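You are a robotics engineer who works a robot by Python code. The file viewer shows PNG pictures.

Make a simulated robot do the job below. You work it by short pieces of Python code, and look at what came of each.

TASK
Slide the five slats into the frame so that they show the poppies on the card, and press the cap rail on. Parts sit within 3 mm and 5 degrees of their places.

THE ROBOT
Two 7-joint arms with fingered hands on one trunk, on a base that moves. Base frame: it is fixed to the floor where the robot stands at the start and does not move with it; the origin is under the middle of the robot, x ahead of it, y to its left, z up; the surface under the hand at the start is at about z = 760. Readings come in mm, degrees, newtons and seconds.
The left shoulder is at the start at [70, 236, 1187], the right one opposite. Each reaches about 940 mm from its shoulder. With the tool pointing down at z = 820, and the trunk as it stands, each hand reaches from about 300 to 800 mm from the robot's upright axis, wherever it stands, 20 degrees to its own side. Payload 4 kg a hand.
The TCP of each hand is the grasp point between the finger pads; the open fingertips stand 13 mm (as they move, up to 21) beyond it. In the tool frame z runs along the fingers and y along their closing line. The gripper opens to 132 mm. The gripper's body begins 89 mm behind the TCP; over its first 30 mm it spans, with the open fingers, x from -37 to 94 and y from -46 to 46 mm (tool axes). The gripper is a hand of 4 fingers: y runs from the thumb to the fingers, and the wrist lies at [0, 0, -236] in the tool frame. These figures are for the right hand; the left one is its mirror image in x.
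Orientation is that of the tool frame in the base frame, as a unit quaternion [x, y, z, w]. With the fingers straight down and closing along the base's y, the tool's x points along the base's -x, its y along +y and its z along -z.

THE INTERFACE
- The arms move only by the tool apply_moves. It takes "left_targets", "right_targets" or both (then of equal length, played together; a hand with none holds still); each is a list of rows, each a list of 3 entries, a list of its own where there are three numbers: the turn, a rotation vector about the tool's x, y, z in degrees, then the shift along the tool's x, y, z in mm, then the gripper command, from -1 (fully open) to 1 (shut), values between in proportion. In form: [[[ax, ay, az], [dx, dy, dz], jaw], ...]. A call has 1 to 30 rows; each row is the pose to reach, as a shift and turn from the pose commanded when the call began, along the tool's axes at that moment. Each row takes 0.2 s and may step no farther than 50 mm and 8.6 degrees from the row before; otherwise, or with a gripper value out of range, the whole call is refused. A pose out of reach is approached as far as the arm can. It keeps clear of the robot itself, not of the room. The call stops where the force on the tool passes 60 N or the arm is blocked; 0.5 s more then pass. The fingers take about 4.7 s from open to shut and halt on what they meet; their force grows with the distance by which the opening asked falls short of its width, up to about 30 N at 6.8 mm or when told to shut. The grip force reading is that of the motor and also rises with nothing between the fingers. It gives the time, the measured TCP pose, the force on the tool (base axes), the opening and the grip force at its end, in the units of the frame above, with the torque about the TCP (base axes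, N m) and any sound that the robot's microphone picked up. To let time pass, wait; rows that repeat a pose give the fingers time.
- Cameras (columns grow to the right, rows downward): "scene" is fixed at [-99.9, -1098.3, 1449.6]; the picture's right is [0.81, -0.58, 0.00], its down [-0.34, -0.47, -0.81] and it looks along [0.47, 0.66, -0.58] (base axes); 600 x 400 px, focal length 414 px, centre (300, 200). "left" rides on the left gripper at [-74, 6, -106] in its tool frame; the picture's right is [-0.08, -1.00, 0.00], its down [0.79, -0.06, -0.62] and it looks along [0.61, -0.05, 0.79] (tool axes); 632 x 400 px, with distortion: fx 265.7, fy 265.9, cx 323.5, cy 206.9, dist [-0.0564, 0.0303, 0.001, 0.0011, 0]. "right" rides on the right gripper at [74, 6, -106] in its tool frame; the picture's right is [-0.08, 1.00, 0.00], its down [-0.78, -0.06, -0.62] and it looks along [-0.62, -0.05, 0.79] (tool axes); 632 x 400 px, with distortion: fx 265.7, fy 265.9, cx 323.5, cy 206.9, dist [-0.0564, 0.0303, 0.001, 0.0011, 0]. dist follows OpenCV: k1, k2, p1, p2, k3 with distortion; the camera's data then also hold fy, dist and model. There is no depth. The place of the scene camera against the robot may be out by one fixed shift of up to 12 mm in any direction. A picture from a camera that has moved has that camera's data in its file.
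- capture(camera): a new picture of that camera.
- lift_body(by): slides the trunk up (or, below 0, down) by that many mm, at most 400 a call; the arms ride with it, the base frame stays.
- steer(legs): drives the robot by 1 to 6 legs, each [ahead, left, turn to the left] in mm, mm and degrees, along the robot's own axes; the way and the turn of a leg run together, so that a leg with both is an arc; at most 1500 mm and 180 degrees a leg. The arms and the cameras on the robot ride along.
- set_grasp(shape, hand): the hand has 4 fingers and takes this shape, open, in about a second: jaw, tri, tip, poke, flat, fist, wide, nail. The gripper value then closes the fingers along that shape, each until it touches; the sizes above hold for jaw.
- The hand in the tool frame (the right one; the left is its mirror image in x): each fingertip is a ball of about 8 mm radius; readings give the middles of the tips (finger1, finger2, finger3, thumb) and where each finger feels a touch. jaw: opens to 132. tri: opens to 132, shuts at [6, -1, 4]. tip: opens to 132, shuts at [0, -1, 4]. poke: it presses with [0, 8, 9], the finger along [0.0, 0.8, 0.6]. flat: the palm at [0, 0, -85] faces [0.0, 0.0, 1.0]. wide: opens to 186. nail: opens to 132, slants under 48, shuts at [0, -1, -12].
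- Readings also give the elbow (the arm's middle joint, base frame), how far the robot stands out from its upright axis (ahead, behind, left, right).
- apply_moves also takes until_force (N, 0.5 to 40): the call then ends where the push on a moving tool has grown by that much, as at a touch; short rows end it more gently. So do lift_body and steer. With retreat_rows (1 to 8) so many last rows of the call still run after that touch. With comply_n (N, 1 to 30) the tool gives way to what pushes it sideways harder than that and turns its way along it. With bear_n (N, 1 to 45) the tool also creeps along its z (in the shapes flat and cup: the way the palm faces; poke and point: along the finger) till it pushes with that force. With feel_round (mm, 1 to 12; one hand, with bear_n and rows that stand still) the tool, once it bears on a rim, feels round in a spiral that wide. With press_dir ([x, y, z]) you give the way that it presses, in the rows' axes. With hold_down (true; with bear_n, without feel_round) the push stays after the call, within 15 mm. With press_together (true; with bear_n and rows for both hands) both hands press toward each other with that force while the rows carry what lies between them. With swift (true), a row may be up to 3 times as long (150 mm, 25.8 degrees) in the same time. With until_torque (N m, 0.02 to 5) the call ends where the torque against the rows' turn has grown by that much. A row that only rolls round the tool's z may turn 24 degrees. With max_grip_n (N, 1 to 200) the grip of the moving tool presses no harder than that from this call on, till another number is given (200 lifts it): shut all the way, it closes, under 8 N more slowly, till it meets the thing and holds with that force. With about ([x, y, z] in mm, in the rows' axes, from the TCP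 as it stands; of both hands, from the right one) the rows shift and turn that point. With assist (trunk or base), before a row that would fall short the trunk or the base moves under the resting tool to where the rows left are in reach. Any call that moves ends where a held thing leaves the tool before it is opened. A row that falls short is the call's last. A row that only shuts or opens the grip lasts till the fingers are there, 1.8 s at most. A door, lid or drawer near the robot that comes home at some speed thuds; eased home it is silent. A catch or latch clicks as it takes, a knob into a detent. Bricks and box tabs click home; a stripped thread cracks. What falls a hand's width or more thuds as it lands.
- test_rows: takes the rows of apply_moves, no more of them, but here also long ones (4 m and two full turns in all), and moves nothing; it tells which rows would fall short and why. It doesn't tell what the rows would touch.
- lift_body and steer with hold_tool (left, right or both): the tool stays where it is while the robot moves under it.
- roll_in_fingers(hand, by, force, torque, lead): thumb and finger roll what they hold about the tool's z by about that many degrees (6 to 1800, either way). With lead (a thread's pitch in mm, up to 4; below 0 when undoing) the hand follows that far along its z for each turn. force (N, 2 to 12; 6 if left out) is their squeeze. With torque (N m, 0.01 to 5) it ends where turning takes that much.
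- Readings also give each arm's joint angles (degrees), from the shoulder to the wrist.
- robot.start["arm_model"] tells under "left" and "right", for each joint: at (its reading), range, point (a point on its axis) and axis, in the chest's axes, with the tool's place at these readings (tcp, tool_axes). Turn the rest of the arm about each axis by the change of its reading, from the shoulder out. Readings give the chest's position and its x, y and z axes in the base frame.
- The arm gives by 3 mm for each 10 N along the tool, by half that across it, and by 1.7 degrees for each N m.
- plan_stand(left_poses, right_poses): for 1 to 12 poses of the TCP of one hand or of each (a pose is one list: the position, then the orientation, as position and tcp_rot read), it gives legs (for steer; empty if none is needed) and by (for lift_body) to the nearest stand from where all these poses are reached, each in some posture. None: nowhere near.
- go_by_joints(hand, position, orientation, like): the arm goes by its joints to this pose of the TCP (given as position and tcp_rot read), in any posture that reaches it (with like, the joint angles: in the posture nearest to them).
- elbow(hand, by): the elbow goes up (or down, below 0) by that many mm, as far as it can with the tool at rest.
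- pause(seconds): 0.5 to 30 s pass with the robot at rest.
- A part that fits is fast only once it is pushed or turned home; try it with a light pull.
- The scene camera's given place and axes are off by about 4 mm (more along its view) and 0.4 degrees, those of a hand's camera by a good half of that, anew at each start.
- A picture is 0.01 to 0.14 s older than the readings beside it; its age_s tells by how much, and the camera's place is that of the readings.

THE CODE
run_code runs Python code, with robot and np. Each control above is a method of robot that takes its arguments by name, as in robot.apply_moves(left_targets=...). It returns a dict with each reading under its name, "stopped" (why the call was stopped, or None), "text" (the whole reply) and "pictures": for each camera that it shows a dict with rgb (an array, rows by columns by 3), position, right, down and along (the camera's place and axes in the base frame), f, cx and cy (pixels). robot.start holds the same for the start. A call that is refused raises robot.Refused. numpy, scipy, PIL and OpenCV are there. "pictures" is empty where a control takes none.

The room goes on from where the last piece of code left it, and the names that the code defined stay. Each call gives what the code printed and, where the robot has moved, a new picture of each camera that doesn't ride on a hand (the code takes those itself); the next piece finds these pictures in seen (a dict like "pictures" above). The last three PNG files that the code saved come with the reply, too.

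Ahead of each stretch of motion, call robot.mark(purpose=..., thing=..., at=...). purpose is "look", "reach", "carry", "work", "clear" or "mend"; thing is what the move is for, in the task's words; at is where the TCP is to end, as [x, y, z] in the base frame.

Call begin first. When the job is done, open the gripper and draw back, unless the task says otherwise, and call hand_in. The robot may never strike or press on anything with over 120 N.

Request:
begin()

```text
The code runs in /workdir/runs/start0.
time: 0.0
left_position: [459.0, 160.5, 1085.8]
left_tcp_rot: [0.0, 1.0, -0.001, -0.001]
left_wrist_force: [0.0, -0.4, 0.6]
left_moment: [-0.01, 0.01, 0.03]
left_gripper_width: 132.0
left_finger_force: 0.1
left_shape: jaw
left_fingertips: [[-22.6, 74.3, 4.7], [0.4, 73.5, 5.2], [23.3, 74.3, 4.5], [0.2, -75.8, 3.3]]
left_joint angles: [134.7, 34.2, -108.4, 112.9, -83.7, 36.3, -105.2]
left_elbow: [293.9, 405.4, 1394.4]
right_position: [523.4, -198.1, 1031.7]
right_tcp_rot: [0.0, 1.0, 0.0, -0.001]
right_wrist_force: [-0.5, 0.0, 0.1]
right_moment: [0.03, -0.01, -0.03]
right_gripper_width: 132.0
right_finger_force: 0.2
right_shape: jaw
right_fingertips: [[23.4, 74.9, 4.8], [-0.3, 73.9, 5.4], [-23.4, 74.5, 4.6], [-0.3, -74.7, 4.0]]
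right_joint angles: [125.4, 34.9, -112.0, 101.9, -83.7, 27.6, 63.0]
right_elbow: [323.7, -410.1, 1352.3]
trunk travel left (down, up): [-666.0, 274.0]
robot x, y, heading: [-0.2, -1.5, -0.1]
stands out: [576.0, 288.0, 480.0, 488.0]
chest position: [3.4, 0.1, 1188.0]
chest axes: [[1.0, 0.0, -0.0035], [0.0, 1.0, 0.0001], [0.0035, -0.0001, 1.0]]
at 0 s; pictures: scene
```

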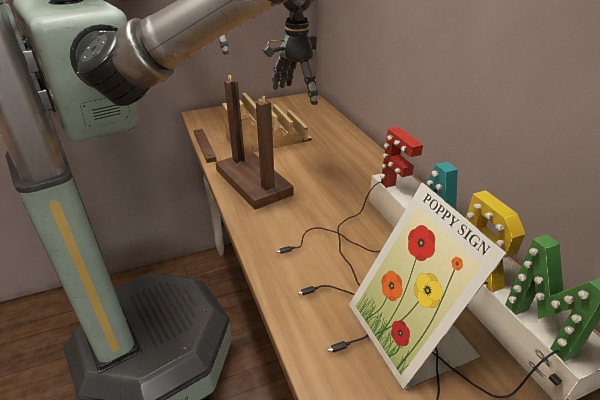

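```python
from PIL import Image
import cv2, json
def save(p,name,scale=2,crop=None):
    im=Image.fromarray(p['rgb'])
    if crop: im=im.crop(crop)
    im=im.resize((int(im.width*scale),int(im.height*scale)),Image.LANCZOS); im.save(name)
P0={}
for c in ['scene','left','right']:
    r=robot.capture(camera=c); P0[c]=r['pictures'][c]
    print({k:v for k,v in P0[c].items() if k!='rgb'})
    save(P0[c],c+'.png')
print(robot.start.keys())
print(robot.start['arm_model'])
```

```text
{'position': array([  -99.9, -1098.3,  1449.6]), 'right': array([ 0.8146, -0.58  ,  0.    ]), 'down': array([-0.3363, -0.4723, -0.8148]), 'along': array([ 0.4726,  0.6637, -0.5798]), 'f': 414.2, 'cx': 300.0, 'cy': 200.0, 'age_s': 0.086}
{'position': array([ 529.7,  166.5, 1189.9]), 'right': array([ 7.71e-02, -9.97e-01, -2.00e-04]), 'down': array([-0.7848, -0.0608,  0.6167]), 'along': array([-0.615 , -0.0474, -0.7871]), 'f': 265.7, 'cx': 323.5, 'cy': 206.9, 'fy': 265.9, 'dist': array([-0.0564,  0.0303,  0.001 ,  0.0011,  0.    ]), 'model': 'radial', 'age_s': 0.104}
{'position': array([ 448.8, -191.8, 1136.5]), 'right': array([ 7.690e-02,  9.971e-01, -7.000e-04]), 'down': array([ 0.7853, -0.0601,  0.6162]), 'along': array([ 0.6143, -0.0479, -0.7876]), 'f': 265.7, 'cx': 323.5, 'cy': 206.9, 'fy': 265.9, 'dist': array([-0.0564,  0.0303,  0.001 ,  0.0011,  0.    ]), 'model': 'radial', 'age_s': 0.095}
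dict_keys(['stopped', 'text', 'time', 'left_position', 'left_tcp_rot', 'left_wrist_force', 'left_moment', 'left_gripper_width', 'left_finger_force', 'left_shape', 'left_fingertips', 'left_joint angles', 'left_elbow', 'right_position', 'right_tcp_rot', 'right_wrist_force', 'right_moment', 'right_gripper_width', 'right_finger_force', 'right_shape', 'right_fingertips', 'right_joint angles', 'right_elbow', 'trunk travel left (down, up)', 'robot x, y, heading', 'stands out', 'chest position', 'chest axes', 'pictures', 'arm_model'])
{'left': {'at': [134.7, 34.18, -108.4, 112.91, -83.69, 36.35, -105.25], 'range': [[-66.0, 170.0], [-23.0, 147.0], [-147.0, 147.0], [2.0, 144.0], [-84.0, 84.0], [-115.0, 115.0], [-172.0, 172.0]], 'point': [[65.8, 162.3, 0.5], [65.8, 235.6, 0.5], [126.9, 294.1, 61.3], [288.2, 406.1, 208.1], [403.5, 148.9, 202.6], [448.8, 161.2, 139.7], [449.1, 161.2, 84.7]], 'axis': [[0.0, -1.0, 0.0001], [-0.7059, 0.0001, 0.7083], [-0.586, -0.5619, -0.5839], [0.5442, 0.2611, -0.7973], [-0.7735, -0.2119, -0.5973], [-0.2631, 0.9648, -0.0016], [-0.006, 0.0, 1.0]], 'slides': [False, False, False, False, False, False, False], 'tcp': [450.2, 161.2, -96.7], 'tool_axes': [[-1.0, -0.0002, -0.006], [-0.0002, 1.0, 0.0], [0.006, 0.0, -1.0]]}, 'right': {'at': [125.38, 34.85, -111.96, 101.9, -83.72, 27.6, 63.02], 'range': [[-66.0, 170.0], [-23.0, 147.0], [-147.0, 147.0], [2.0, 144.0], [-84.0, 84.0], [-115.0, 115.0], [-172.0, 172.0]], 'point': [[65.8, -162.2, 0.5], [65.8, -235.4, 0.5], [135.4, -295.0, 50.3], [318.0, -410.0, 166.5], [482.0, -181.0, 154.7], [514.8, -197.5, 85.4], [515.1, -197.5, 30.4]], 'axis': [[0.0, -1.0, 0.0001], [0.5818, -0.0001, -0.8133], [0.6674, -0.5714, 0.4775], [-0.3658, 0.307, 0.8786], [0.7869, -0.4021, 0.4681], [0.454, 0.891, 0.0022], [0.0058, -0.0004, -1.0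]], 'slides': [False, False, False, False, False, False, False], 'tcp': [516.2, -197.6, -150.9], 'tool_axes': [[-1.0, 0.0003, -0.0058], [0.0003, 1.0, -0.0004], [0.0058, -0.0004, -1.0]]}}
at 0 s; pictures: scene.png, left.png, right.png
```

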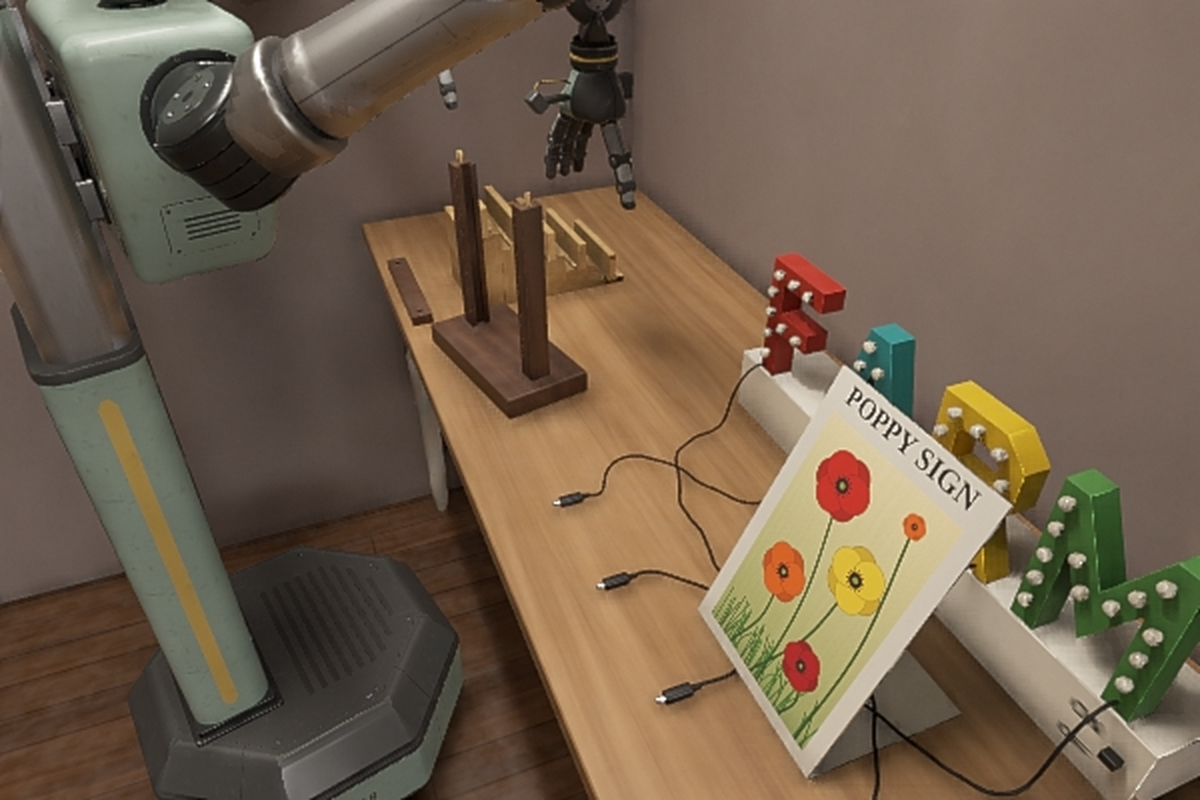

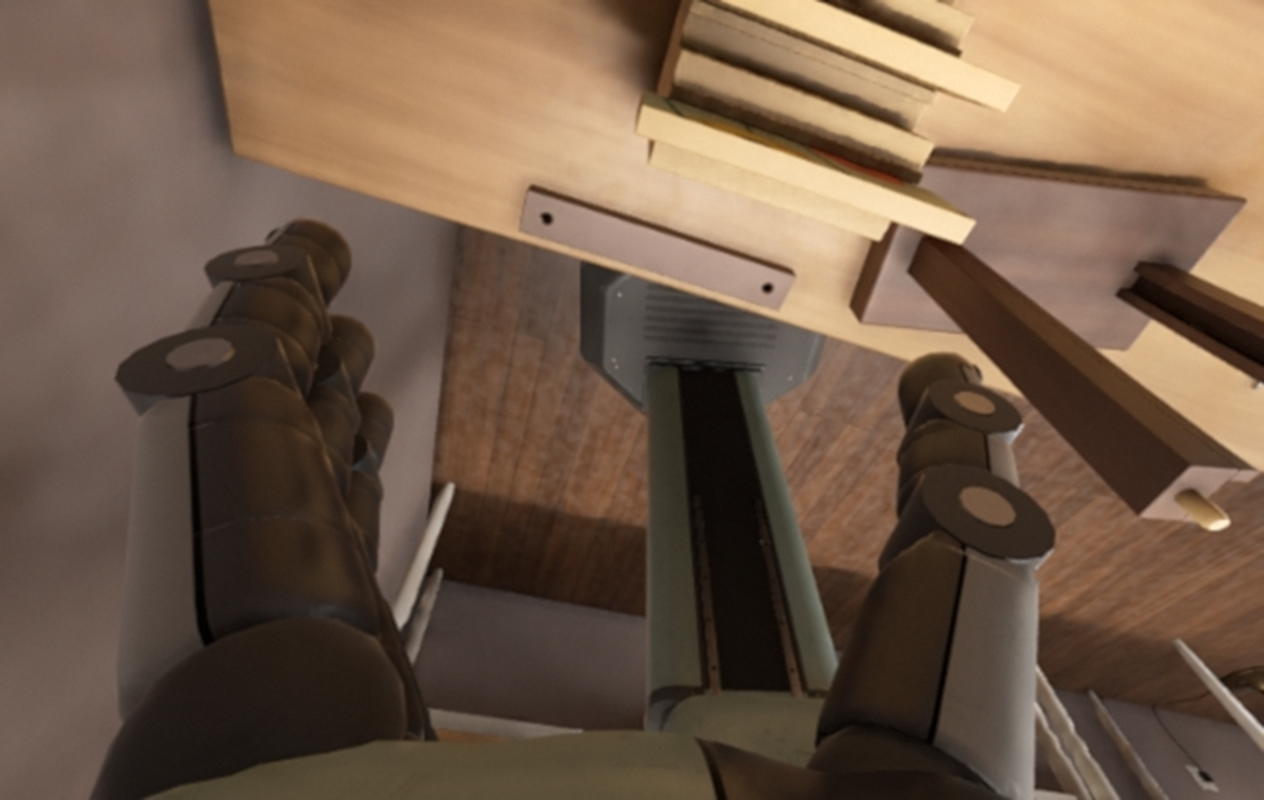

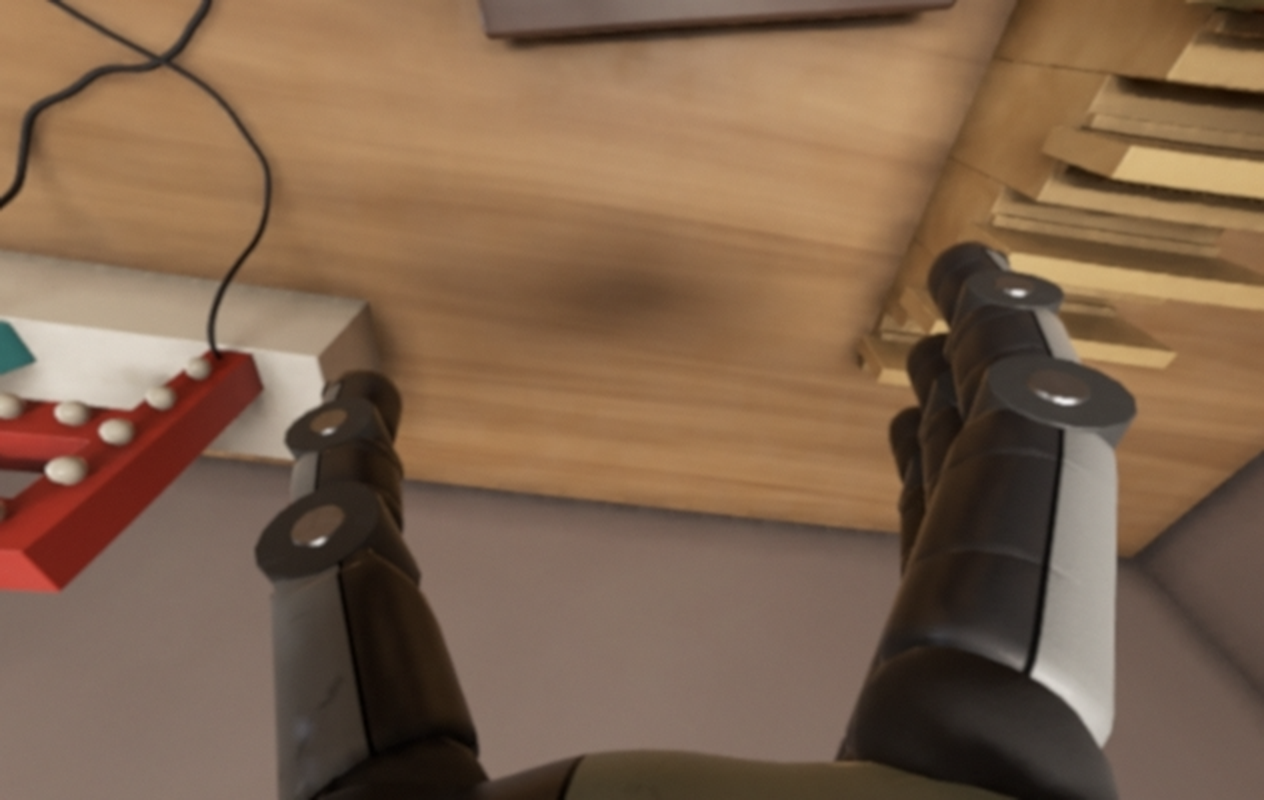

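```python
def avg(c,n=8):
    ims=[];
    for i in range(n):
        p=robot.capture(camera=c)['pictures'][c]; ims.append(p['rgb'].astype(float))
    p=dict(p); p['rgb']=np.clip(np.mean(ims,0),0,255).astype(np.uint8); return p
S0=avg('scene');L0=avg('left');R0=avg('right')
save(S0,'a.png',7,(175,60,335,220))
save(S0,'b.png',4,(335,165,525,400))
save(L0,'c.png',4,(240,0,632,280))
```

```text
at 0 s; pictures: a.png, b.png, c.png
```

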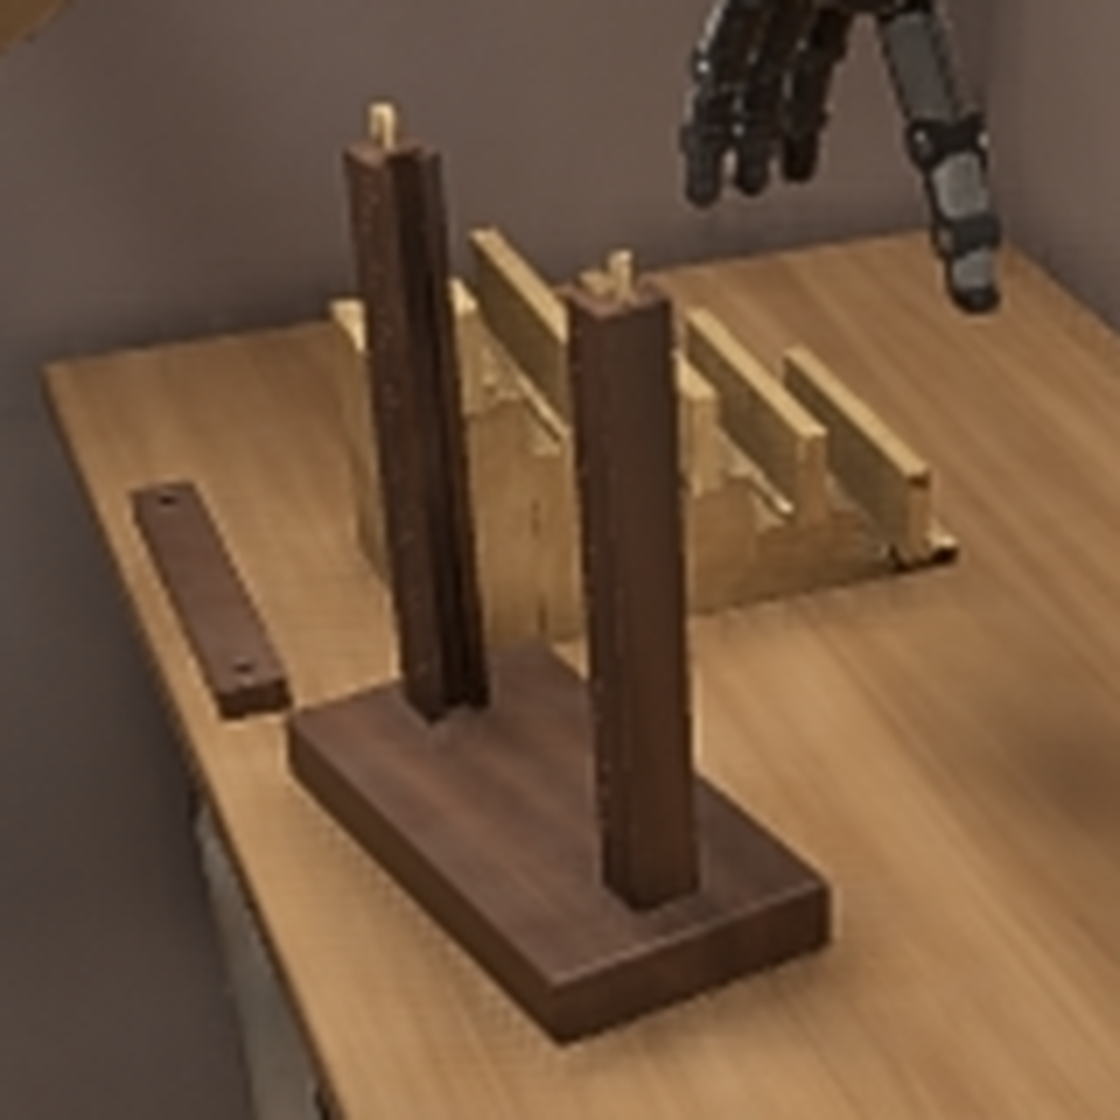

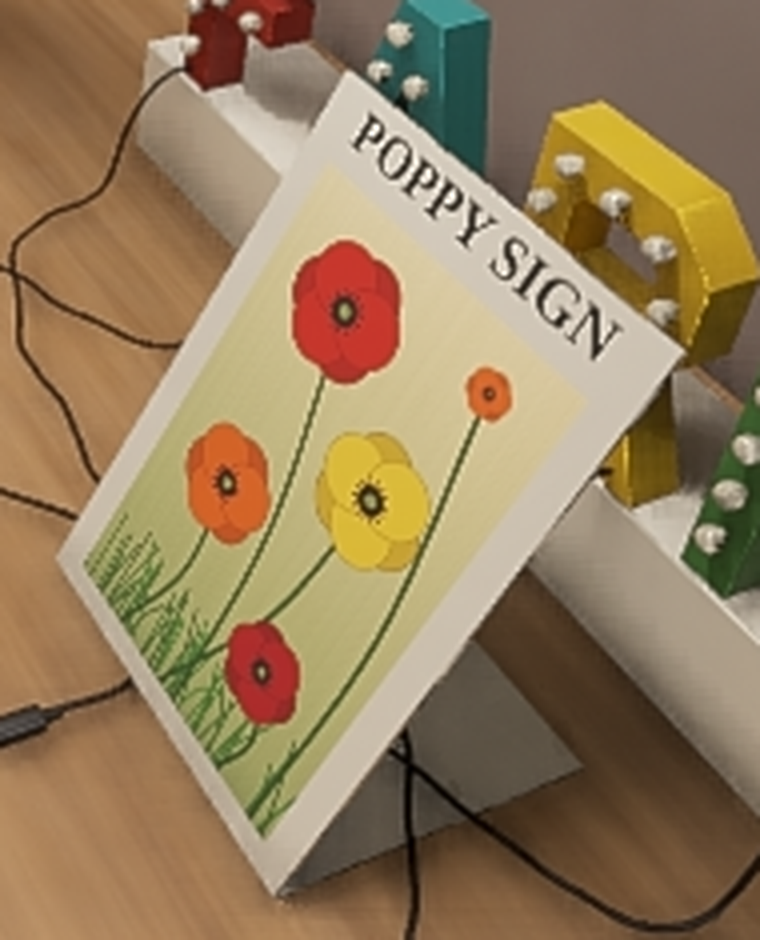

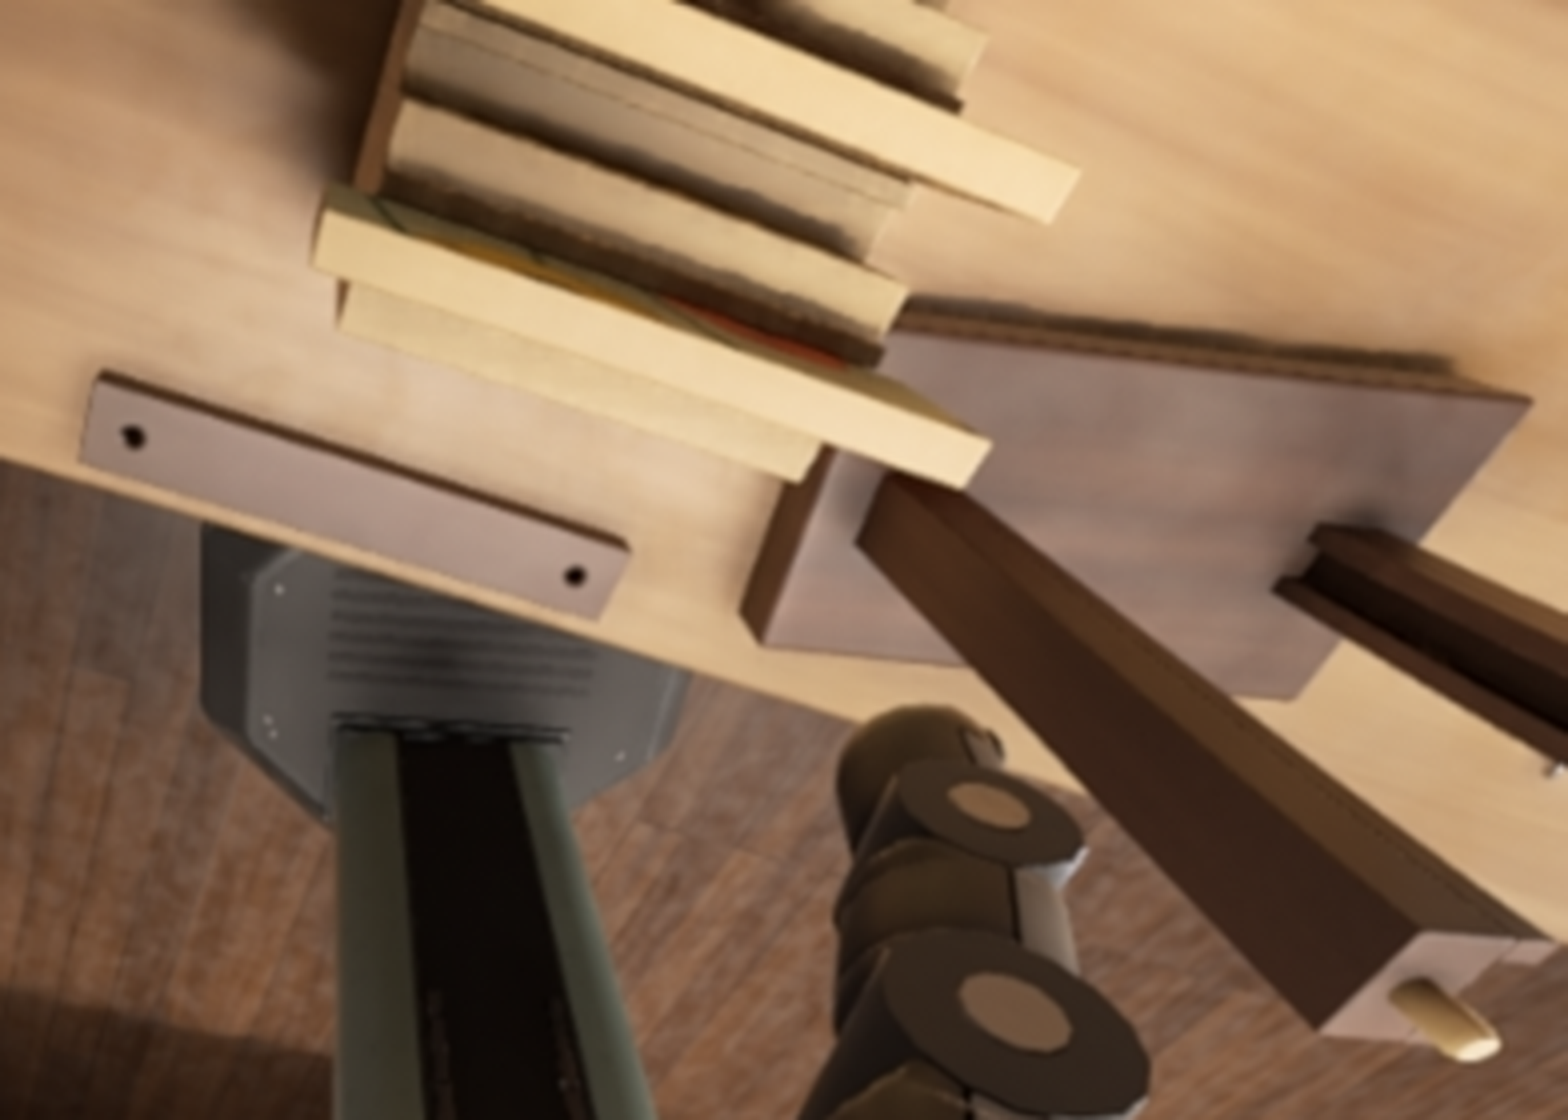

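```python
from scipy.spatial.transform import Rotation as Rot
from scipy.optimize import least_squares
np.set_printoptions(precision=2,suppress=True,linewidth=150)
def Kof(p): return np.array([[p['f'],0,p['cx']],[0,p.get('fy',p['f']),p['cy']],[0,0,1.]])
def Rof(p): return np.array([p['right'],p['down'],p['along']])
def ray(p,uv):
    d=p.get('dist',None)
    n=cv2.undistortPointsIter(np.array([[uv]],float),Kof(p),np.zeros(5) if d is None else np.array(d,float),None,None,(cv2.TERM_CRITERIA_COUNT|cv2.TERM_CRITERIA_EPS,50,1e-9))[0,0]
    v=Rof(p).T@np.array([n[0],n[1],1]); return np.array(p['position'],float),v/np.linalg.norm(v)
def proj(p,X):
    X=np.atleast_2d(np.array(X,float)); c=(X-p['position'])@Rof(p).T
    x=c[:,0]/c[:,2];y=c[:,1]/c[:,2]
    d=p.get('dist',None)
    if d is not None:
        r2=x*x+y*y;k=1+d[0]*r2+d[1]*r2*r2
        x,y=x*k+2*d[2]*x*y+d[3]*(r2+2*x*x),y*k+d[2]*(r2+2*y*y)+2*d[3]*x*y
    return np.stack([p['f']*x+p['cx'],p.get('fy',p['f'])*y+p['cy']],1)
def onz(p,uv,z):
    o,v=ray(p,uv);return o+v*(z-o[2])/v[2]
def tri(*obs):
    A=np.zeros((3,3));b=np.zeros(3)
    for p,uv in obs:
        o,v=ray(p,uv);M=np.eye(3)-np.outer(v,v);A+=M;b+=M@o
    X=np.linalg.solve(A,b)
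    return X,[float(np.linalg.norm(np.cross(X-ray(p,uv)[0],ray(p,uv)[1])).round(1)) for p,uv in obs]
sa=lambda u,v:(175+u/7-.5,60+v/7-.5)
lc=lambda u,v:(240+u/4-.5,v/4-.5)
print('dowel L top',tri((S0,sa(383,106)),(L0,lc(1477,1045))))
print('rail hole far',tri((S0,sa(168,499)),(L0,lc(133,437))))
print('rail hole near',tri((S0,sa(243,667)),(L0,lc(575,576))))
print('base corner -x+y',tri((S0,sa(290,718)),(L0,lc(765,643))))
print('base corner -x-y',tri((S0,sa(555,985)),(L0,lc(1293,699))))
print('base corner +x-y',tri((S0,sa(830,885)),(L0,lc(1532,402))))
print('slat0 +y end',tri((S0,sa(331,303)),(L0,lc(313,263))))
for z in (760,):
    print('base bottom',onz(S0,sa(562,1044),z),onz(S0,sa(831,941),z),onz(S0,sa(291,775),z),onz(L0,lc(741,610),z))
    print('rack far corner',onz(S0,sa(958,560),z))
    print('table corners',onz(S0,sa(45,368),z),onz(L0,(117,76),z),onz(R0,(565,278),z), onz(R0,(205,240),z))
sb=lambda u,v:(335+u/4-.5,165+v/4-.5)
src=np.float32([sb(333,163),sb(590,402),sb(264,842),sb(83,565)])
H=cv2.getPerspectiveTransform(src,np.float32([[0,0],[600,0],[600,900],[0,900]]))
card=cv2.warpPerspective(S0['rgb'],H,(600,900),flags=cv2.INTER_CUBIC)
c2=card.copy()
for i in range(1,5): cv2.line(c2,(0,180*i),(600,180*i),(0,0,255),1)
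Image.fromarray(c2).save('a.png')
save(R0,'b.png',5,(400,0,632,220))
```

```text
dowel L top (array([ 400.88,  -51.55, 1065.08]), [1.9, 1.9])
rail hole far (array([395.07, 233.51, 782.11]), [0.6, 0.6])
rail hole near (array([351.01,  52.75, 779.41]), [1.0, 1.0])
base corner -x+y (array([336.22, -28.99, 795.57]), [2.1, 2.1])
base corner -x-y (array([ 328.77, -273.92,  793.65]), [2.9, 2.9])
base corner +x-y (array([ 454.76, -278.65,  793.42]), [4.0, 4.0])
slat0 +y end (array([474.97, 170.34, 890.65]), [3.8, 3.8])
base bottom [ 335.33 -269.63  760.  ] [ 463.8  -272.36  760.  ] [339.   -19.74 760.  ] [331.76 -29.71 760.  ]
rack far corner [714.32 -25.58 760.  ]
table corners [425.26 479.28 760.  ] [421.   472.27 760.  ] [995.33 332.12 760.  ] [ 808.6  -460.01  760.  ]
at 0 s; pictures: a.png, b.png
```

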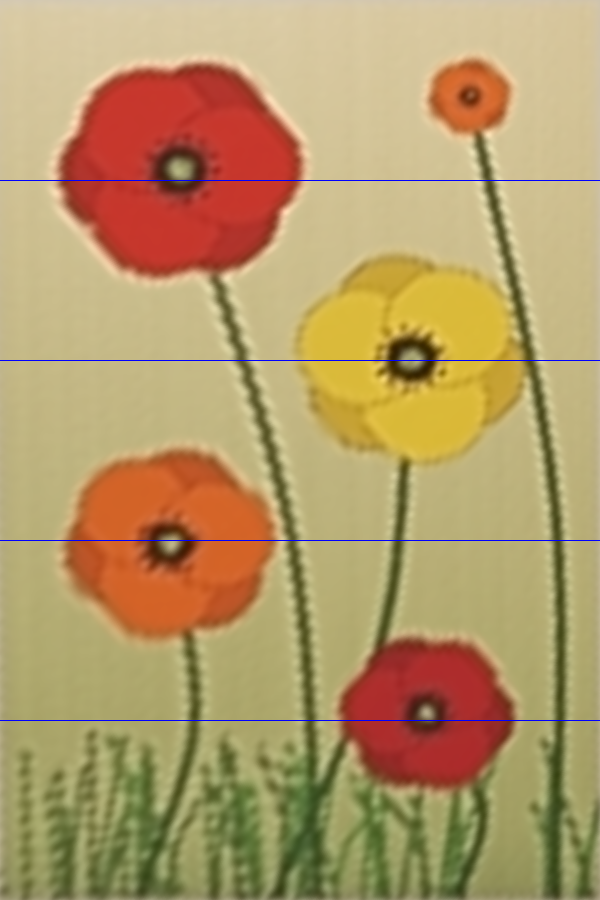

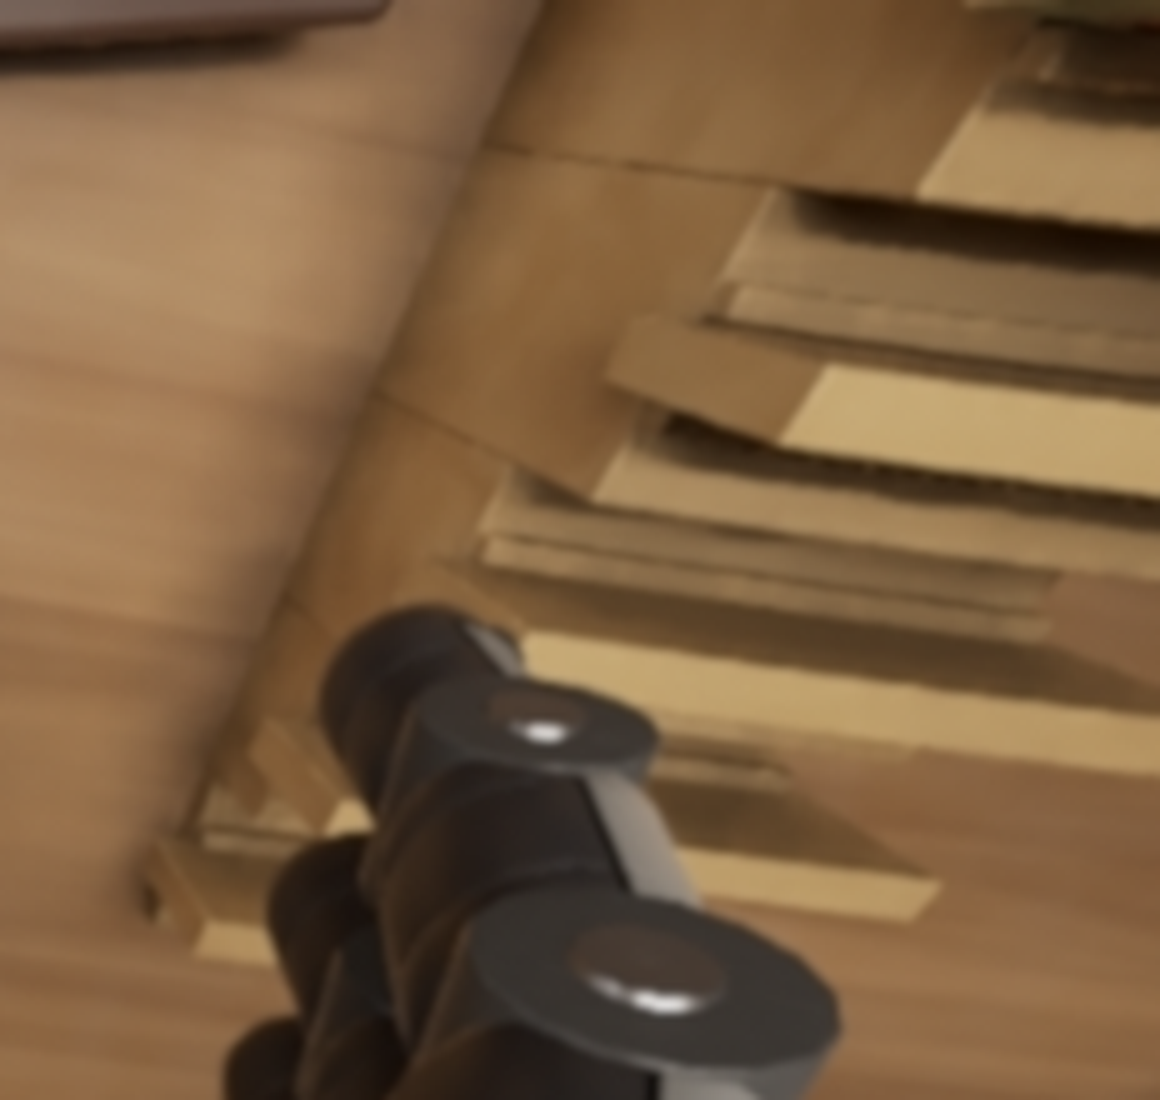

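```python
save(S0,'a.png',9,(245,0,345,115))
print('card',onz(S0,sb(57,560),760),onz(S0,sb(278,897),760))
AM=robot.start['arm_model']
def fk(h,q,full=False):
    m=AM[h];R=np.eye(3);t=np.zeros(3);pts=[]
    for i in range(7):
        a=np.array(m['axis'][i]);a=a/np.linalg.norm(a);p=np.array(m['point'][i])
        pts.append(R@p+t)
        Ri=Rot.from_rotvec(a*np.radians(q[i]-m['at'][i])).as_matrix()
        t=t+R@(p-Ri@p);R=R@Ri
    P=R@np.array(m['tcp'])+t;T=R@np.array(m['tool_axes']).T
    return (P,T,pts) if full else (P,T)
def Rdown(yaw): # yaw: direction of tool y (thumb->fingers) in base, degrees
    y=np.array([np.cos(np.radians(yaw)),np.sin(np.radians(yaw)),0]);z=np.array([0,0,-1.]);return np.stack([np.cross(y,z),y,z],1)
CA=np.array(robot.start['chest axes']).T
def ik(h,P,R,lift,q0,w=0.02):
    c=np.array([3.4,0.1,1188+lift]);Pc=CA.T@(np.array(P)-c);Rc=CA.T@R
    lo,hi=np.array(AM[h]['range']).T;q0=np.clip(q0,lo+.1,hi-.1)
    def f(q):
        p,T=fk(h,q);return np.r_[p-Pc,300*Rot.from_matrix(T@Rc.T).as_rotvec(),w*(q-q0)]
    s=least_squares(f,q0,bounds=(lo,hi));return s.x,np.linalg.norm(s.fun[:6])
for h in ['left','right']:
  for lift in (0,150,270):
    print(h,lift)
    for nm,P in [('s0',[455,90,880]),('s4',[680,40,805]),('top',[400,-145,1110]),('bot',[400,-145,830]),('rail',[373,143,772])]:
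        best=None
        for yaw in (0,180):
            bb=None
            for j7 in (-120,0,120):
                q0=np.array(AM[h]['at']);q0[6]=j7
                q,e=ik(h,P,Rdown(yaw+(-15 if nm[0] in 'sr' else 0)),lift,q0,np.array([.02]*6+[0.0001]))
                if bb is None or e<bb[1]-0.05: bb=(q,e)
            print('  ',nm,yaw,bb[0].round(0),round(bb[1],1))
```

```text
card [ 324.76 -680.1   760.  ] [ 279.94 -878.72  760.  ]
left 0
   s0 0 [ 111.   23. -116.  114.  -67.   11.  164.] 0.0
   s0 180 [ 111.   23. -116.  114.  -67.   11.  -16.] 0.0
   s4 0 [  96.  -11. -143.   41.  -53.   43.  138.] 0.0
   s4 180 [  96.  -11. -143.   41.  -53.   43.  -42.] 0.0
   top 0 [ 137.  -11. -100.   85.  -74.   47. -172.] 0.0
   top 180 [136. -11. -99.  84. -76.  46.   7.] 0.0
   bot 0 [ 105.  -15. -114.   90.  -62.   14. -164.] 0.0
   bot 180 [ 105.  -15. -114.   90.  -62.   14.   16.] 0.0
   rail 0 [  99.   30. -124.  126.  -62.  -10.  166.] 0.0
   rail 180 [  99.   30. -124.  126.  -62.  -10.  -14.] 0.0
left 150
   s0 0 [  94.   19. -124.  104.  -58.   -3.  158.] 0.0
   s0 180 [  94.   19. -124.  104.  -58.   -3.  -22.] 0.0
   s4 0 [  74.  -15. -147.   18.  -47.   39.  133.] 18.5
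   s4 180 [  74.  -15. -147.   18.  -47.   39.  -47.] 18.5
   top 0 [ 119.  -12. -104.   93.  -68.   28. -164.] 0.0
   top 180 [ 119.  -12. -104.   93.  -68.   28.   16.] 0.0
   bot 0 [  86.  -20. -125.   76.  -56.    4. -172.] 0.0
   bot 180 [  86.  -20. -125.   76.  -56.    4.    8.] 0.0
   rail 0 [  81.   25. -131.  107.  -49.  -20.  153.] 0.0
   rail 180 [  81.   25. -131.  107.  -49.  -20.  -27.] 0.0
left 270
   s0 0 [  80.   14. -128.   88.  -49.   -8.  149.] 0.0
   s0 180 [  80.   14. -128.   88.  -49.   -8.  -31.] 0.0
   s4 0 [  62.  -14. -147.   14.  -37.   30.  135.] 60.3
   s4 180 [  62.  -14. -147.   14.  -37.   30.  -45.] 60.3
   top 0 [ 106.  -15. -113.   91.  -63.   15. -164.] 0.0
   top 180 [ 106.  -15. -113.   91.  -63.   15.   16.] 0.0
   bot 0 [  65.  -23. -128.   50.  -55.   -2.  171.] 0.0
   bot 180 [  65.  -23. -128.   50.  -55.   -2.   -9.] 0.0
   rail 0 [  66.   19. -133.   86.  -38.  -19.  141.] 0.0
   rail 180 [  66.   19. -133.   86.  -38.  -19.  -39.] 0.0
right 0
   s0 0 [ 107.   -5. -110.   91.  -69.   17. -159.] 0.0
   s0 180 [ 107.   -5. -110.   91.  -69.   17.   21.] 0.0
   s4 0 [  90.  -22. -147.   24.  -56.   49.  169.] 10.6
   s4 180 [  90.  -22. -147.   24.  -56.   49.  -11.] 10.5
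   top 0 [ 138.   35. -103.  120.  -84.   42.  172.] 5.5
   top 180 [ 138.   35. -102.  121.  -84.   41.   -6.] 0.0
   bot 0 [ 127.   14. -147.  128.  -35.    5. -172.] 4.6
   bot 180 [ 105.   33. -118.  126.  -67.   -1.   -1.] 0.0
   rail 0 [  96.  -16. -115.   90.  -63.    5. -149.] 0.0
   rail 180 [  96.  -16. -115.   90.  -63.    5.   31.] 0.0
right 150
   s0 0 [  91.   -9. -119.   81.  -61.    5. -164.] 0.0
   s0 180 [  91.   -9. -119.   81.  -61.    5.   16.] 0.0
   s4 0 [ 58. -21. -13.  10.  -0. -69.  39.] 19.6
   s4 180 [  74.  -21. -147.   18.  -46.   37.  -11.] 39.2
   top 0 [ 148.   19. -143.  132.  -37.   25. -172.] 0.1
   top 180 [ 121.   36. -108.  130.  -75.   19.    2.] 0.0
   bot 0 [  87.   28. -126.  111.  -55.  -15.  169.] 0.0
   bot 180 [  87.   28. -126.  111.  -55.  -15.  -11.] 0.0
   rail 0 [  76.  -21. -127.   71.  -56.   -2. -160.] 0.0
   rail 180 [  76.  -20. -127.   71.  -56.   -2.   20.] 0.0
right 270
   s0 0 [  76.  -14. -128.   64.  -53.    2. -172.] 0.0
   s0 180 [  76.  -14. -127.   63.  -54.    1.    7.] 0.0
   s4 0 [ 49. -19. -16.  10.  -0. -55.  39.] 67.8
   s4 180 [  62.  -19. -147.   14.  -37.   28.  -10.] 81.0
   top 0 [ 129.   15. -147.  129.  -34.    7. -172.] 3.6
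   top 180 [ 106.   34. -117.  127.  -68.    1.   -0.] 0.0
   bot 0 [  73.   23. -129.   93.  -44.  -18.  158.] 0.0
   bot 180 [  73.   23. -129.   93.  -44.  -18.  -22.] 0.0
   rail 0 [  50.  -23. -119.   37.  -55.  -13.  170.] 0.1
   rail 180 [  50.  -23. -119.   37.  -55.  -13.  -10.] 0.1
at 0 s; pictures: a.png
```

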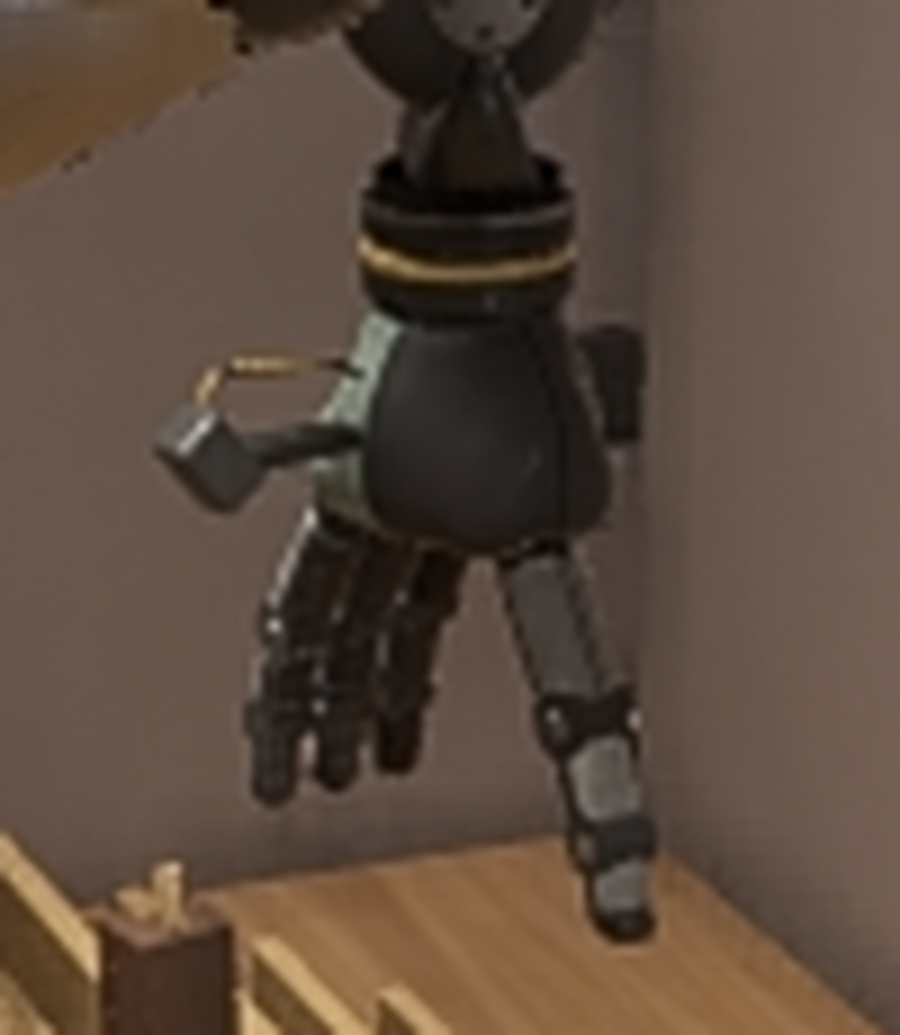

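```python
rc=lambda u,v:(400+u/5-.5,v/5-.5)
print('s0 top corners',[onz(L0,lc(*uv),890).round(1) for uv in [(322,209),(992,444),(964,489),(312,263)]])
print('s4 +y -x',tri((S0,sa(784,352)),(R0,rc(943,883))))
print('s4 +y +x',tri((S0,sa(806,347)),(R0,rc(913,920))))
print('s2 -y +x',tri((S0,sa(717,394)),(R0,rc(780,442))))
print('s3 -y -x',tri((S0,sa(803,437)),(R0,rc(527,632))))
print('post L top',[onz(L0,lc(*uv),1047).round(1) for uv in [(1420,932),(1320,1032),(1520,938)]])
print('post L bot',[onz(L0,lc(*uv),793).round(1) for uv in [(890,472),(857,543)]])
print('post R bot',[onz(L0,lc(*uv),793).round(1) for uv in [(1320,524),(1308,540),(1282,578),(1272,591)]])
def camat(h,P,R):
    s=-1 if h=='left' else 1
    p=dict(L0);p['position']=np.array(P)+R@np.array([74*s,6,-106.])
    p['right']=R@np.array([-.077,.997*s,0]);p['down']=R@np.array([-.785*s,-.06,-.616]);p['along']=R@np.array([-.615*s,-.048,.787]);return p
def Rt(h,yaw,tilt): # tilt toward the way the camera looks
    return Rdown(yaw)@Rot.from_euler('y',tilt if h=='left' else -tilt,degrees=True).as_matrix()
sl=[np.array([455,90,870.])+i*np.array([55,-14.5,-20]) for i in range(5)]
for P,yaw,t in [([715,60,960],100,0),([715,60,960],130,0),([700,0,960],375,0),([700,-20,960],385,0)]:
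    R=Rt('left',yaw,t);q0=np.array([96,-11,-143,41,-53,43,yaw-207.]);q,e=ik('left',P,R,0,q0)
    print(P,yaw,q.round(0),round(e,1));print(proj(camat('left',P,R),sl).round(0).tolist())
fr=[[400,-52,1065],[396,-238,1065],[400,-52,795],[396,-238,795]]
for P,yaw,t in [([560,-340,1060],225,15),([560,-340,1040],225,25),([520,-370,1060],210,20),([580,-320,1030],230,20)]:
    R=Rt('right',yaw,t);q0=np.array(AM['right']['at']);q0[6]=-80;q,e=ik('right',P,R,0,q0)
    print(P,yaw,t,q.round(0),round(e,1),fk('right',q,1)[2][3]+[3,0,1188]);print(proj(camat('right',P,R),fr).round(0).tolist())
q,e=ik('left',[398,-170,828],Rdown(178),0,np.array([105,-15,-114,90,-62,14,16.]))
print(q,[ (p+[3,0,1188]).round(0) for p in fk('left',q,1)[2]])
```

```text
s0 top corners [array([490.8, 167.1, 890. ]), array([448.4, -26.2, 890. ]), array([435.1, -23.8, 890. ]), array([478.3, 168.8, 890. ])]
s4 +y -x (array([683.82, 137.79, 827.75]), [28.1, 28.1])
s4 +y +x (array([701.59, 144.07, 822.3 ]), [28.6, 28.6])
s2 -y +x (array([536.6 , -29.42, 907.61]), [28.7, 28.7])
s3 -y -x (array([589.76, -20.65, 860.88]), [27.3, 27.3])
post L top [array([ 409.6,  -48.2, 1047. ]), array([ 381.1,  -48.3, 1047. ]), array([ 409.7,  -67.4, 1047. ])]
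post L bot [array([408.3, -54.1, 793. ]), array([379.5, -52. , 793. ])]
post R bot [array([ 402.8, -232.5,  793. ]), array([ 396.2, -232.1,  793. ]), array([ 380. , -232.1,  793. ]), array([ 374.2, -231.6,  793. ])]
[715, 60, 960] 100 [ 107.  -13. -147.   31.  -65.   59. -120.] 10.0
[[253.0, 305.0], [272.0, 269.0], [292.0, 229.0], [315.0, 186.0], [339.0, 138.0]]
[715, 60, 960] 130 [ 107.  -13. -147.   31.  -65.   59.  -90.] 10.0
[[149.0, 265.0], [189.0, 235.0], [230.0, 204.0], [273.0, 172.0], [317.0, 140.0]]
[700, 0, 960] 375 [ 108.  -18. -147.   32.  -62.   60.  163.] 11.3
[[497.0, 266.0], [459.0, 234.0], [420.0, 201.0], [378.0, 167.0], [336.0, 132.0]]
[700, -20, 960] 385 [ 106.  -21. -147.   28.  -64.   61.  172.] 15.9
[[449.0, 292.0], [420.0, 259.0], [389.0, 224.0], [356.0, 187.0], [320.0, 148.0]]
[560, -340, 1060] 225 15 [ 132.   31. -144.   70.  -84.   56. -114.] 0.0 [ 314.77 -396.88 1375.76]
[[278.0, 339.0], [379.0, 310.0], [288.0, 196.0], [355.0, 141.0]]
[560, -340, 1040] 225 25 [ 127.   30. -147.   65.  -84.   66. -119.] 15.4 [ 332.26 -392.44 1354.55]
[[280.0, 314.0], [377.0, 298.0], [285.0, 168.0], [355.0, 114.0]]
[520, -370, 1060] 210 20 [ 137.   42. -143.   78.  -84.   55. -100.] 0.0 [ 271.72 -454.69 1368.44]
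[[304.0, 320.0], [375.0, 292.0], [305.0, 182.0], [353.0, 118.0]]
[580, -320, 1030] 230 20 [ 124.   24. -147.   60.  -84.   64. -123.] 4.7 [ 352.02 -359.72 1349.68]
[[278.0, 340.0], [391.0, 324.0], [286.0, 188.0], [364.0, 139.0]]
[ 104.8   -19.58 -114.06   85.11  -62.04   16.27   13.75] [array([  69.,  162., 1188.]), array([  69.,  236., 1188.]), array([ 164.,  201., 1214.]), array([ 379.,   92., 1258.]), array([ 377., -164., 1141.]), array([ 398., -170., 1066.]), array([ 398., -170., 1011.])]
at 0 s; pictures: none, as the robot has not moved
```

```python
print('s3 +y -x',tri((S0,sa(688,315)),(R0,rc(943,883))))
print('s3 +y +x',tri((S0,sa(709,311)),(R0,rc(913,920))))
print('s2 -y -x',tri((S0,sa(693,399)),(R0,rc(527,632))))
print('s3 -y +x',tri((S0,sa(826,432)),(R0,rc(322,836))))
print('s4 -y +x',tri((S0,sa(931,470)),(R0,rc(194,953))))
print('s1 -y -x',tri((L0,lc(1050,224)),(R0,rc(829,365))))
print('s1 -y +x',tri((L0,lc(1082,172)),(R0,rc(780,442))))
for z in (920,930,940):
    c=[onz(L0,lc(*uv),z).round(1) for uv in [(322,209),(992,444),(964,489),(312,263)]];print(z,c,np.linalg.norm(c[0]-c[1]),np.linalg.norm(c[1]-c[2]))
```

```text
s3 +y -x (array([640.84, 116.  , 863.21]), [2.7, 2.7])
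s3 +y +x (array([652.48, 115.11, 862.68]), [3.2, 3.2])
s2 -y -x (array([556.67, -24.89, 889.65]), [1.6, 1.6])
s3 -y +x (array([620.36, -37.48, 859.63]), [3.7, 3.7])
s4 -y +x (array([676.66, -46.38, 827.07]), [3.8, 3.8])
s1 -y -x (array([505.25,  -4.51, 909.02]), [0.7, 0.7])
s1 -y +x (array([516.16,  -6.7 , 909.08]), [0.9, 0.9])
920 [array([494.7, 167.1, 920. ]), array([456.5,  -6.9, 920. ]), array([444.5,  -4.8, 920. ]), array([483.4, 168.6, 920. ])] 178.1438744386121 12.182364302548171
930 [array([496. , 167.1, 930. ]), array([459.2,  -0.5, 930. ]), array([447.7,   1.5, 930. ]), array([485.2, 168.5, 930. ])] 171.5925406304132 11.672617529928752
940 [array([497.3, 167. , 940. ]), array([461.9,   5.9, 940. ]), array([450.9,   7.9, 940. ]), array([486.9, 168.4, 940. ])] 164.94353579331323 11.180339887498949
at 0 s; pictures: none, as the robot has not moved
```

```python
from scipy.interpolate import PchipInterpolator
LAST=robot.start
def meas(h,r=None):
    r=r or LAST; return np.array(r[h+'_position'],float),Rot.from_quat(r[h+'_tcp_rot']).as_matrix()
CMD={h:meas(h) for h in ('left','right')}
JAW={'left':-1.,'right':-1.}
def rows_for(h,poses):
    P0,R0_=CMD[h];out=[]
    for P,R,j in poses:
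        out.append([np.degrees(Rot.from_matrix(R0_.T@R).as_rotvec()).tolist(),(R0_.T@(np.array(P)-P0)).tolist(),float(np.clip(j,-1,1))])
    return out
def ypr(R):
    return np.degrees(np.arctan2(R[1,1],R[0,1]))%360,np.degrees(np.arcsin(R[2,0])),np.degrees(np.arcsin(R[2,1]))
def show(r,hs=('left',)):
    print('t',r['time'],'stopped:',r['stopped'],'chest',r['chest position'],'base',r['robot x, y, heading'])
    for h in hs:
        P,R=meas(h,r);print(' ',h,P,'yaw/xz/yz',np.array(ypr(R)),'F',r[h+'_wrist_force'],'M',r[h+'_moment'],'w',r[h+'_gripper_width'],'gf',r[h+'_finger_force'],'q',r[h+'_joint angles'])
    for l in r['text'].split('\n'):
        k=l.split(':')[0]
        if k not in robot.start: print('  >',l)
def go(left=None,right=None,test=False,**kw):
    global LAST
    a={}
    if left is not None:a['left_targets']=rows_for('left',left)
    if right is not None:a['right_targets']=rows_for('right',right)
    if test:
        print(robot.test_rows(**a)['text']);return
    r=robot.apply_moves(**a,**kw);LAST=r
    hs=[]
    for h,ps in (('left',left),('right',right)):
        if ps is None: continue
        hs.append(h);JAW[h]=ps[-1][2]
        CMD[h]=(np.array(ps[-1][0],float),ps[-1][1]) if (r['stopped'] is None and 'bear_n' not in kw and 'comply_n' not in kw) else meas(h,r)
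    show(r,hs);return r
def ease(n,a=.2):
    t=(np.arange(2001)+.5)/2001;v=np.clip(np.minimum(t,1-t)/a,0,1);s=np.r_[0,np.cumsum(v)]/v.sum()
    return np.interp(np.arange(1,n+1)/n,np.linspace(0,1,2002),s)
def path(h,keys,n,a=.2):
    # keys: rows of (s, x,y,z, yaw, tilt, jaw)
    K=np.array(keys,float);f=PchipInterpolator(K[:,0],K[:,1:]);V=f(ease(n,a))
    return [(v[:3],Rt(h,v[3],v[4]),v[5]) for v in V]
pl=path('left',[(0,*CMD['left'][0],90,0,-1),(.5,600,115,1035,105,0,-1),(1,712,70,945,120,0,-1)],20)
pr=path('right',[(0,*CMD['right'][0],90,0,-1),(.5,550,-290,1048,152,7,-1),(1,560,-340,1055,222,14,-1)],20,.1)
for p in (pl,pr): print(max(np.degrees(Rot.from_matrix(a[1].T@b[1]).magnitude()) for a,b in zip(p,p[1:])))
go(pl,pr,test=True)
```

```text
1.8749998829296208
8.118007567077072
left hand would fall short: row 19, 20 (row 19: joint 3 at its end (1 is at the shoulder); short by 5.0 mm and 0.0 degrees; another posture of the arm reaches the last pose; with assist the robot looks for a place from which the rows are in reach)
left fingertips at the last pose, as now bent (base frame): [[693.0, 147.0, 942.0], [673.0, 135.0, 941.0], [653.0, 124.0, 941.0], [748.0, 5.0, 942.0]]
right fingertips at the last pose, as now bent (base frame): [[518.0, -405.0, 1045.0], [503.0, -388.0, 1051.0], [488.0, -372.0, 1056.0], [614.0, -289.0, 1052.0]]
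at 0 s; pictures: scene
```

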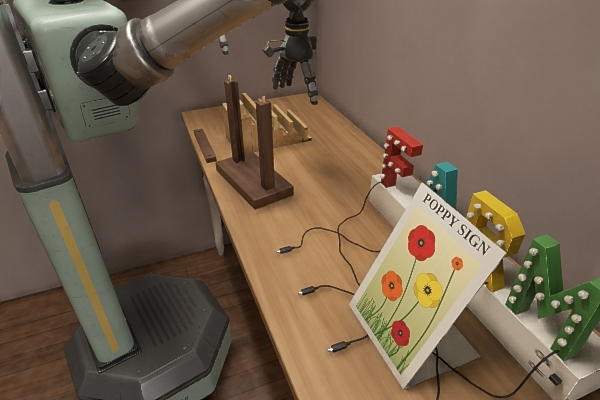

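```python
pl=path('left',[(0,*CMD['left'][0],90,0,-1),(.5,590,118,1035,100,0,-1),(1,692,72,940,112,0,-1)],20)
robot.mark(purpose='look',thing='slats',at=[692,72,940])
r=go(pl,pr)
L1=avg('left');R1=avg('right');S1=avg('scene')
save(L1,'a.png',2.5);save(R1,'b.png',2.5)
```

```text
t 5.1 stopped: None chest [5.6, -1.7, 1185.5] base [-0.2, -1.5, -0.1]
  left [691.4  71.5 939.8] yaw/xz/yz [111.9   -0.02   0.11] F [1.2, 0.0, 0.3] M [0.0, 0.01, -0.01] w 132.0 gf 0.1 q [110.0, -6.4, -138.0, 44.3, -66.5, 48.8, -105.7]
  right [ 558.2 -340.4 1055.1] yaw/xz/yz [222.07 -14.14  -0.13] F [0.2, -0.6, 0.2] M [0.03, 0.0, -0.06] w 132.0 gf 0.0 q [136.4, 32.2, -147.2, 77.1, -75.9, 56.6, -102.9]
  > left joints allow a turn about the tool's z of: [80.0, -290.0]
  > right joints allow a turn about the tool's z of: [280.0, -70.0]
at 5 s; pictures: scene, a.png, b.png
```

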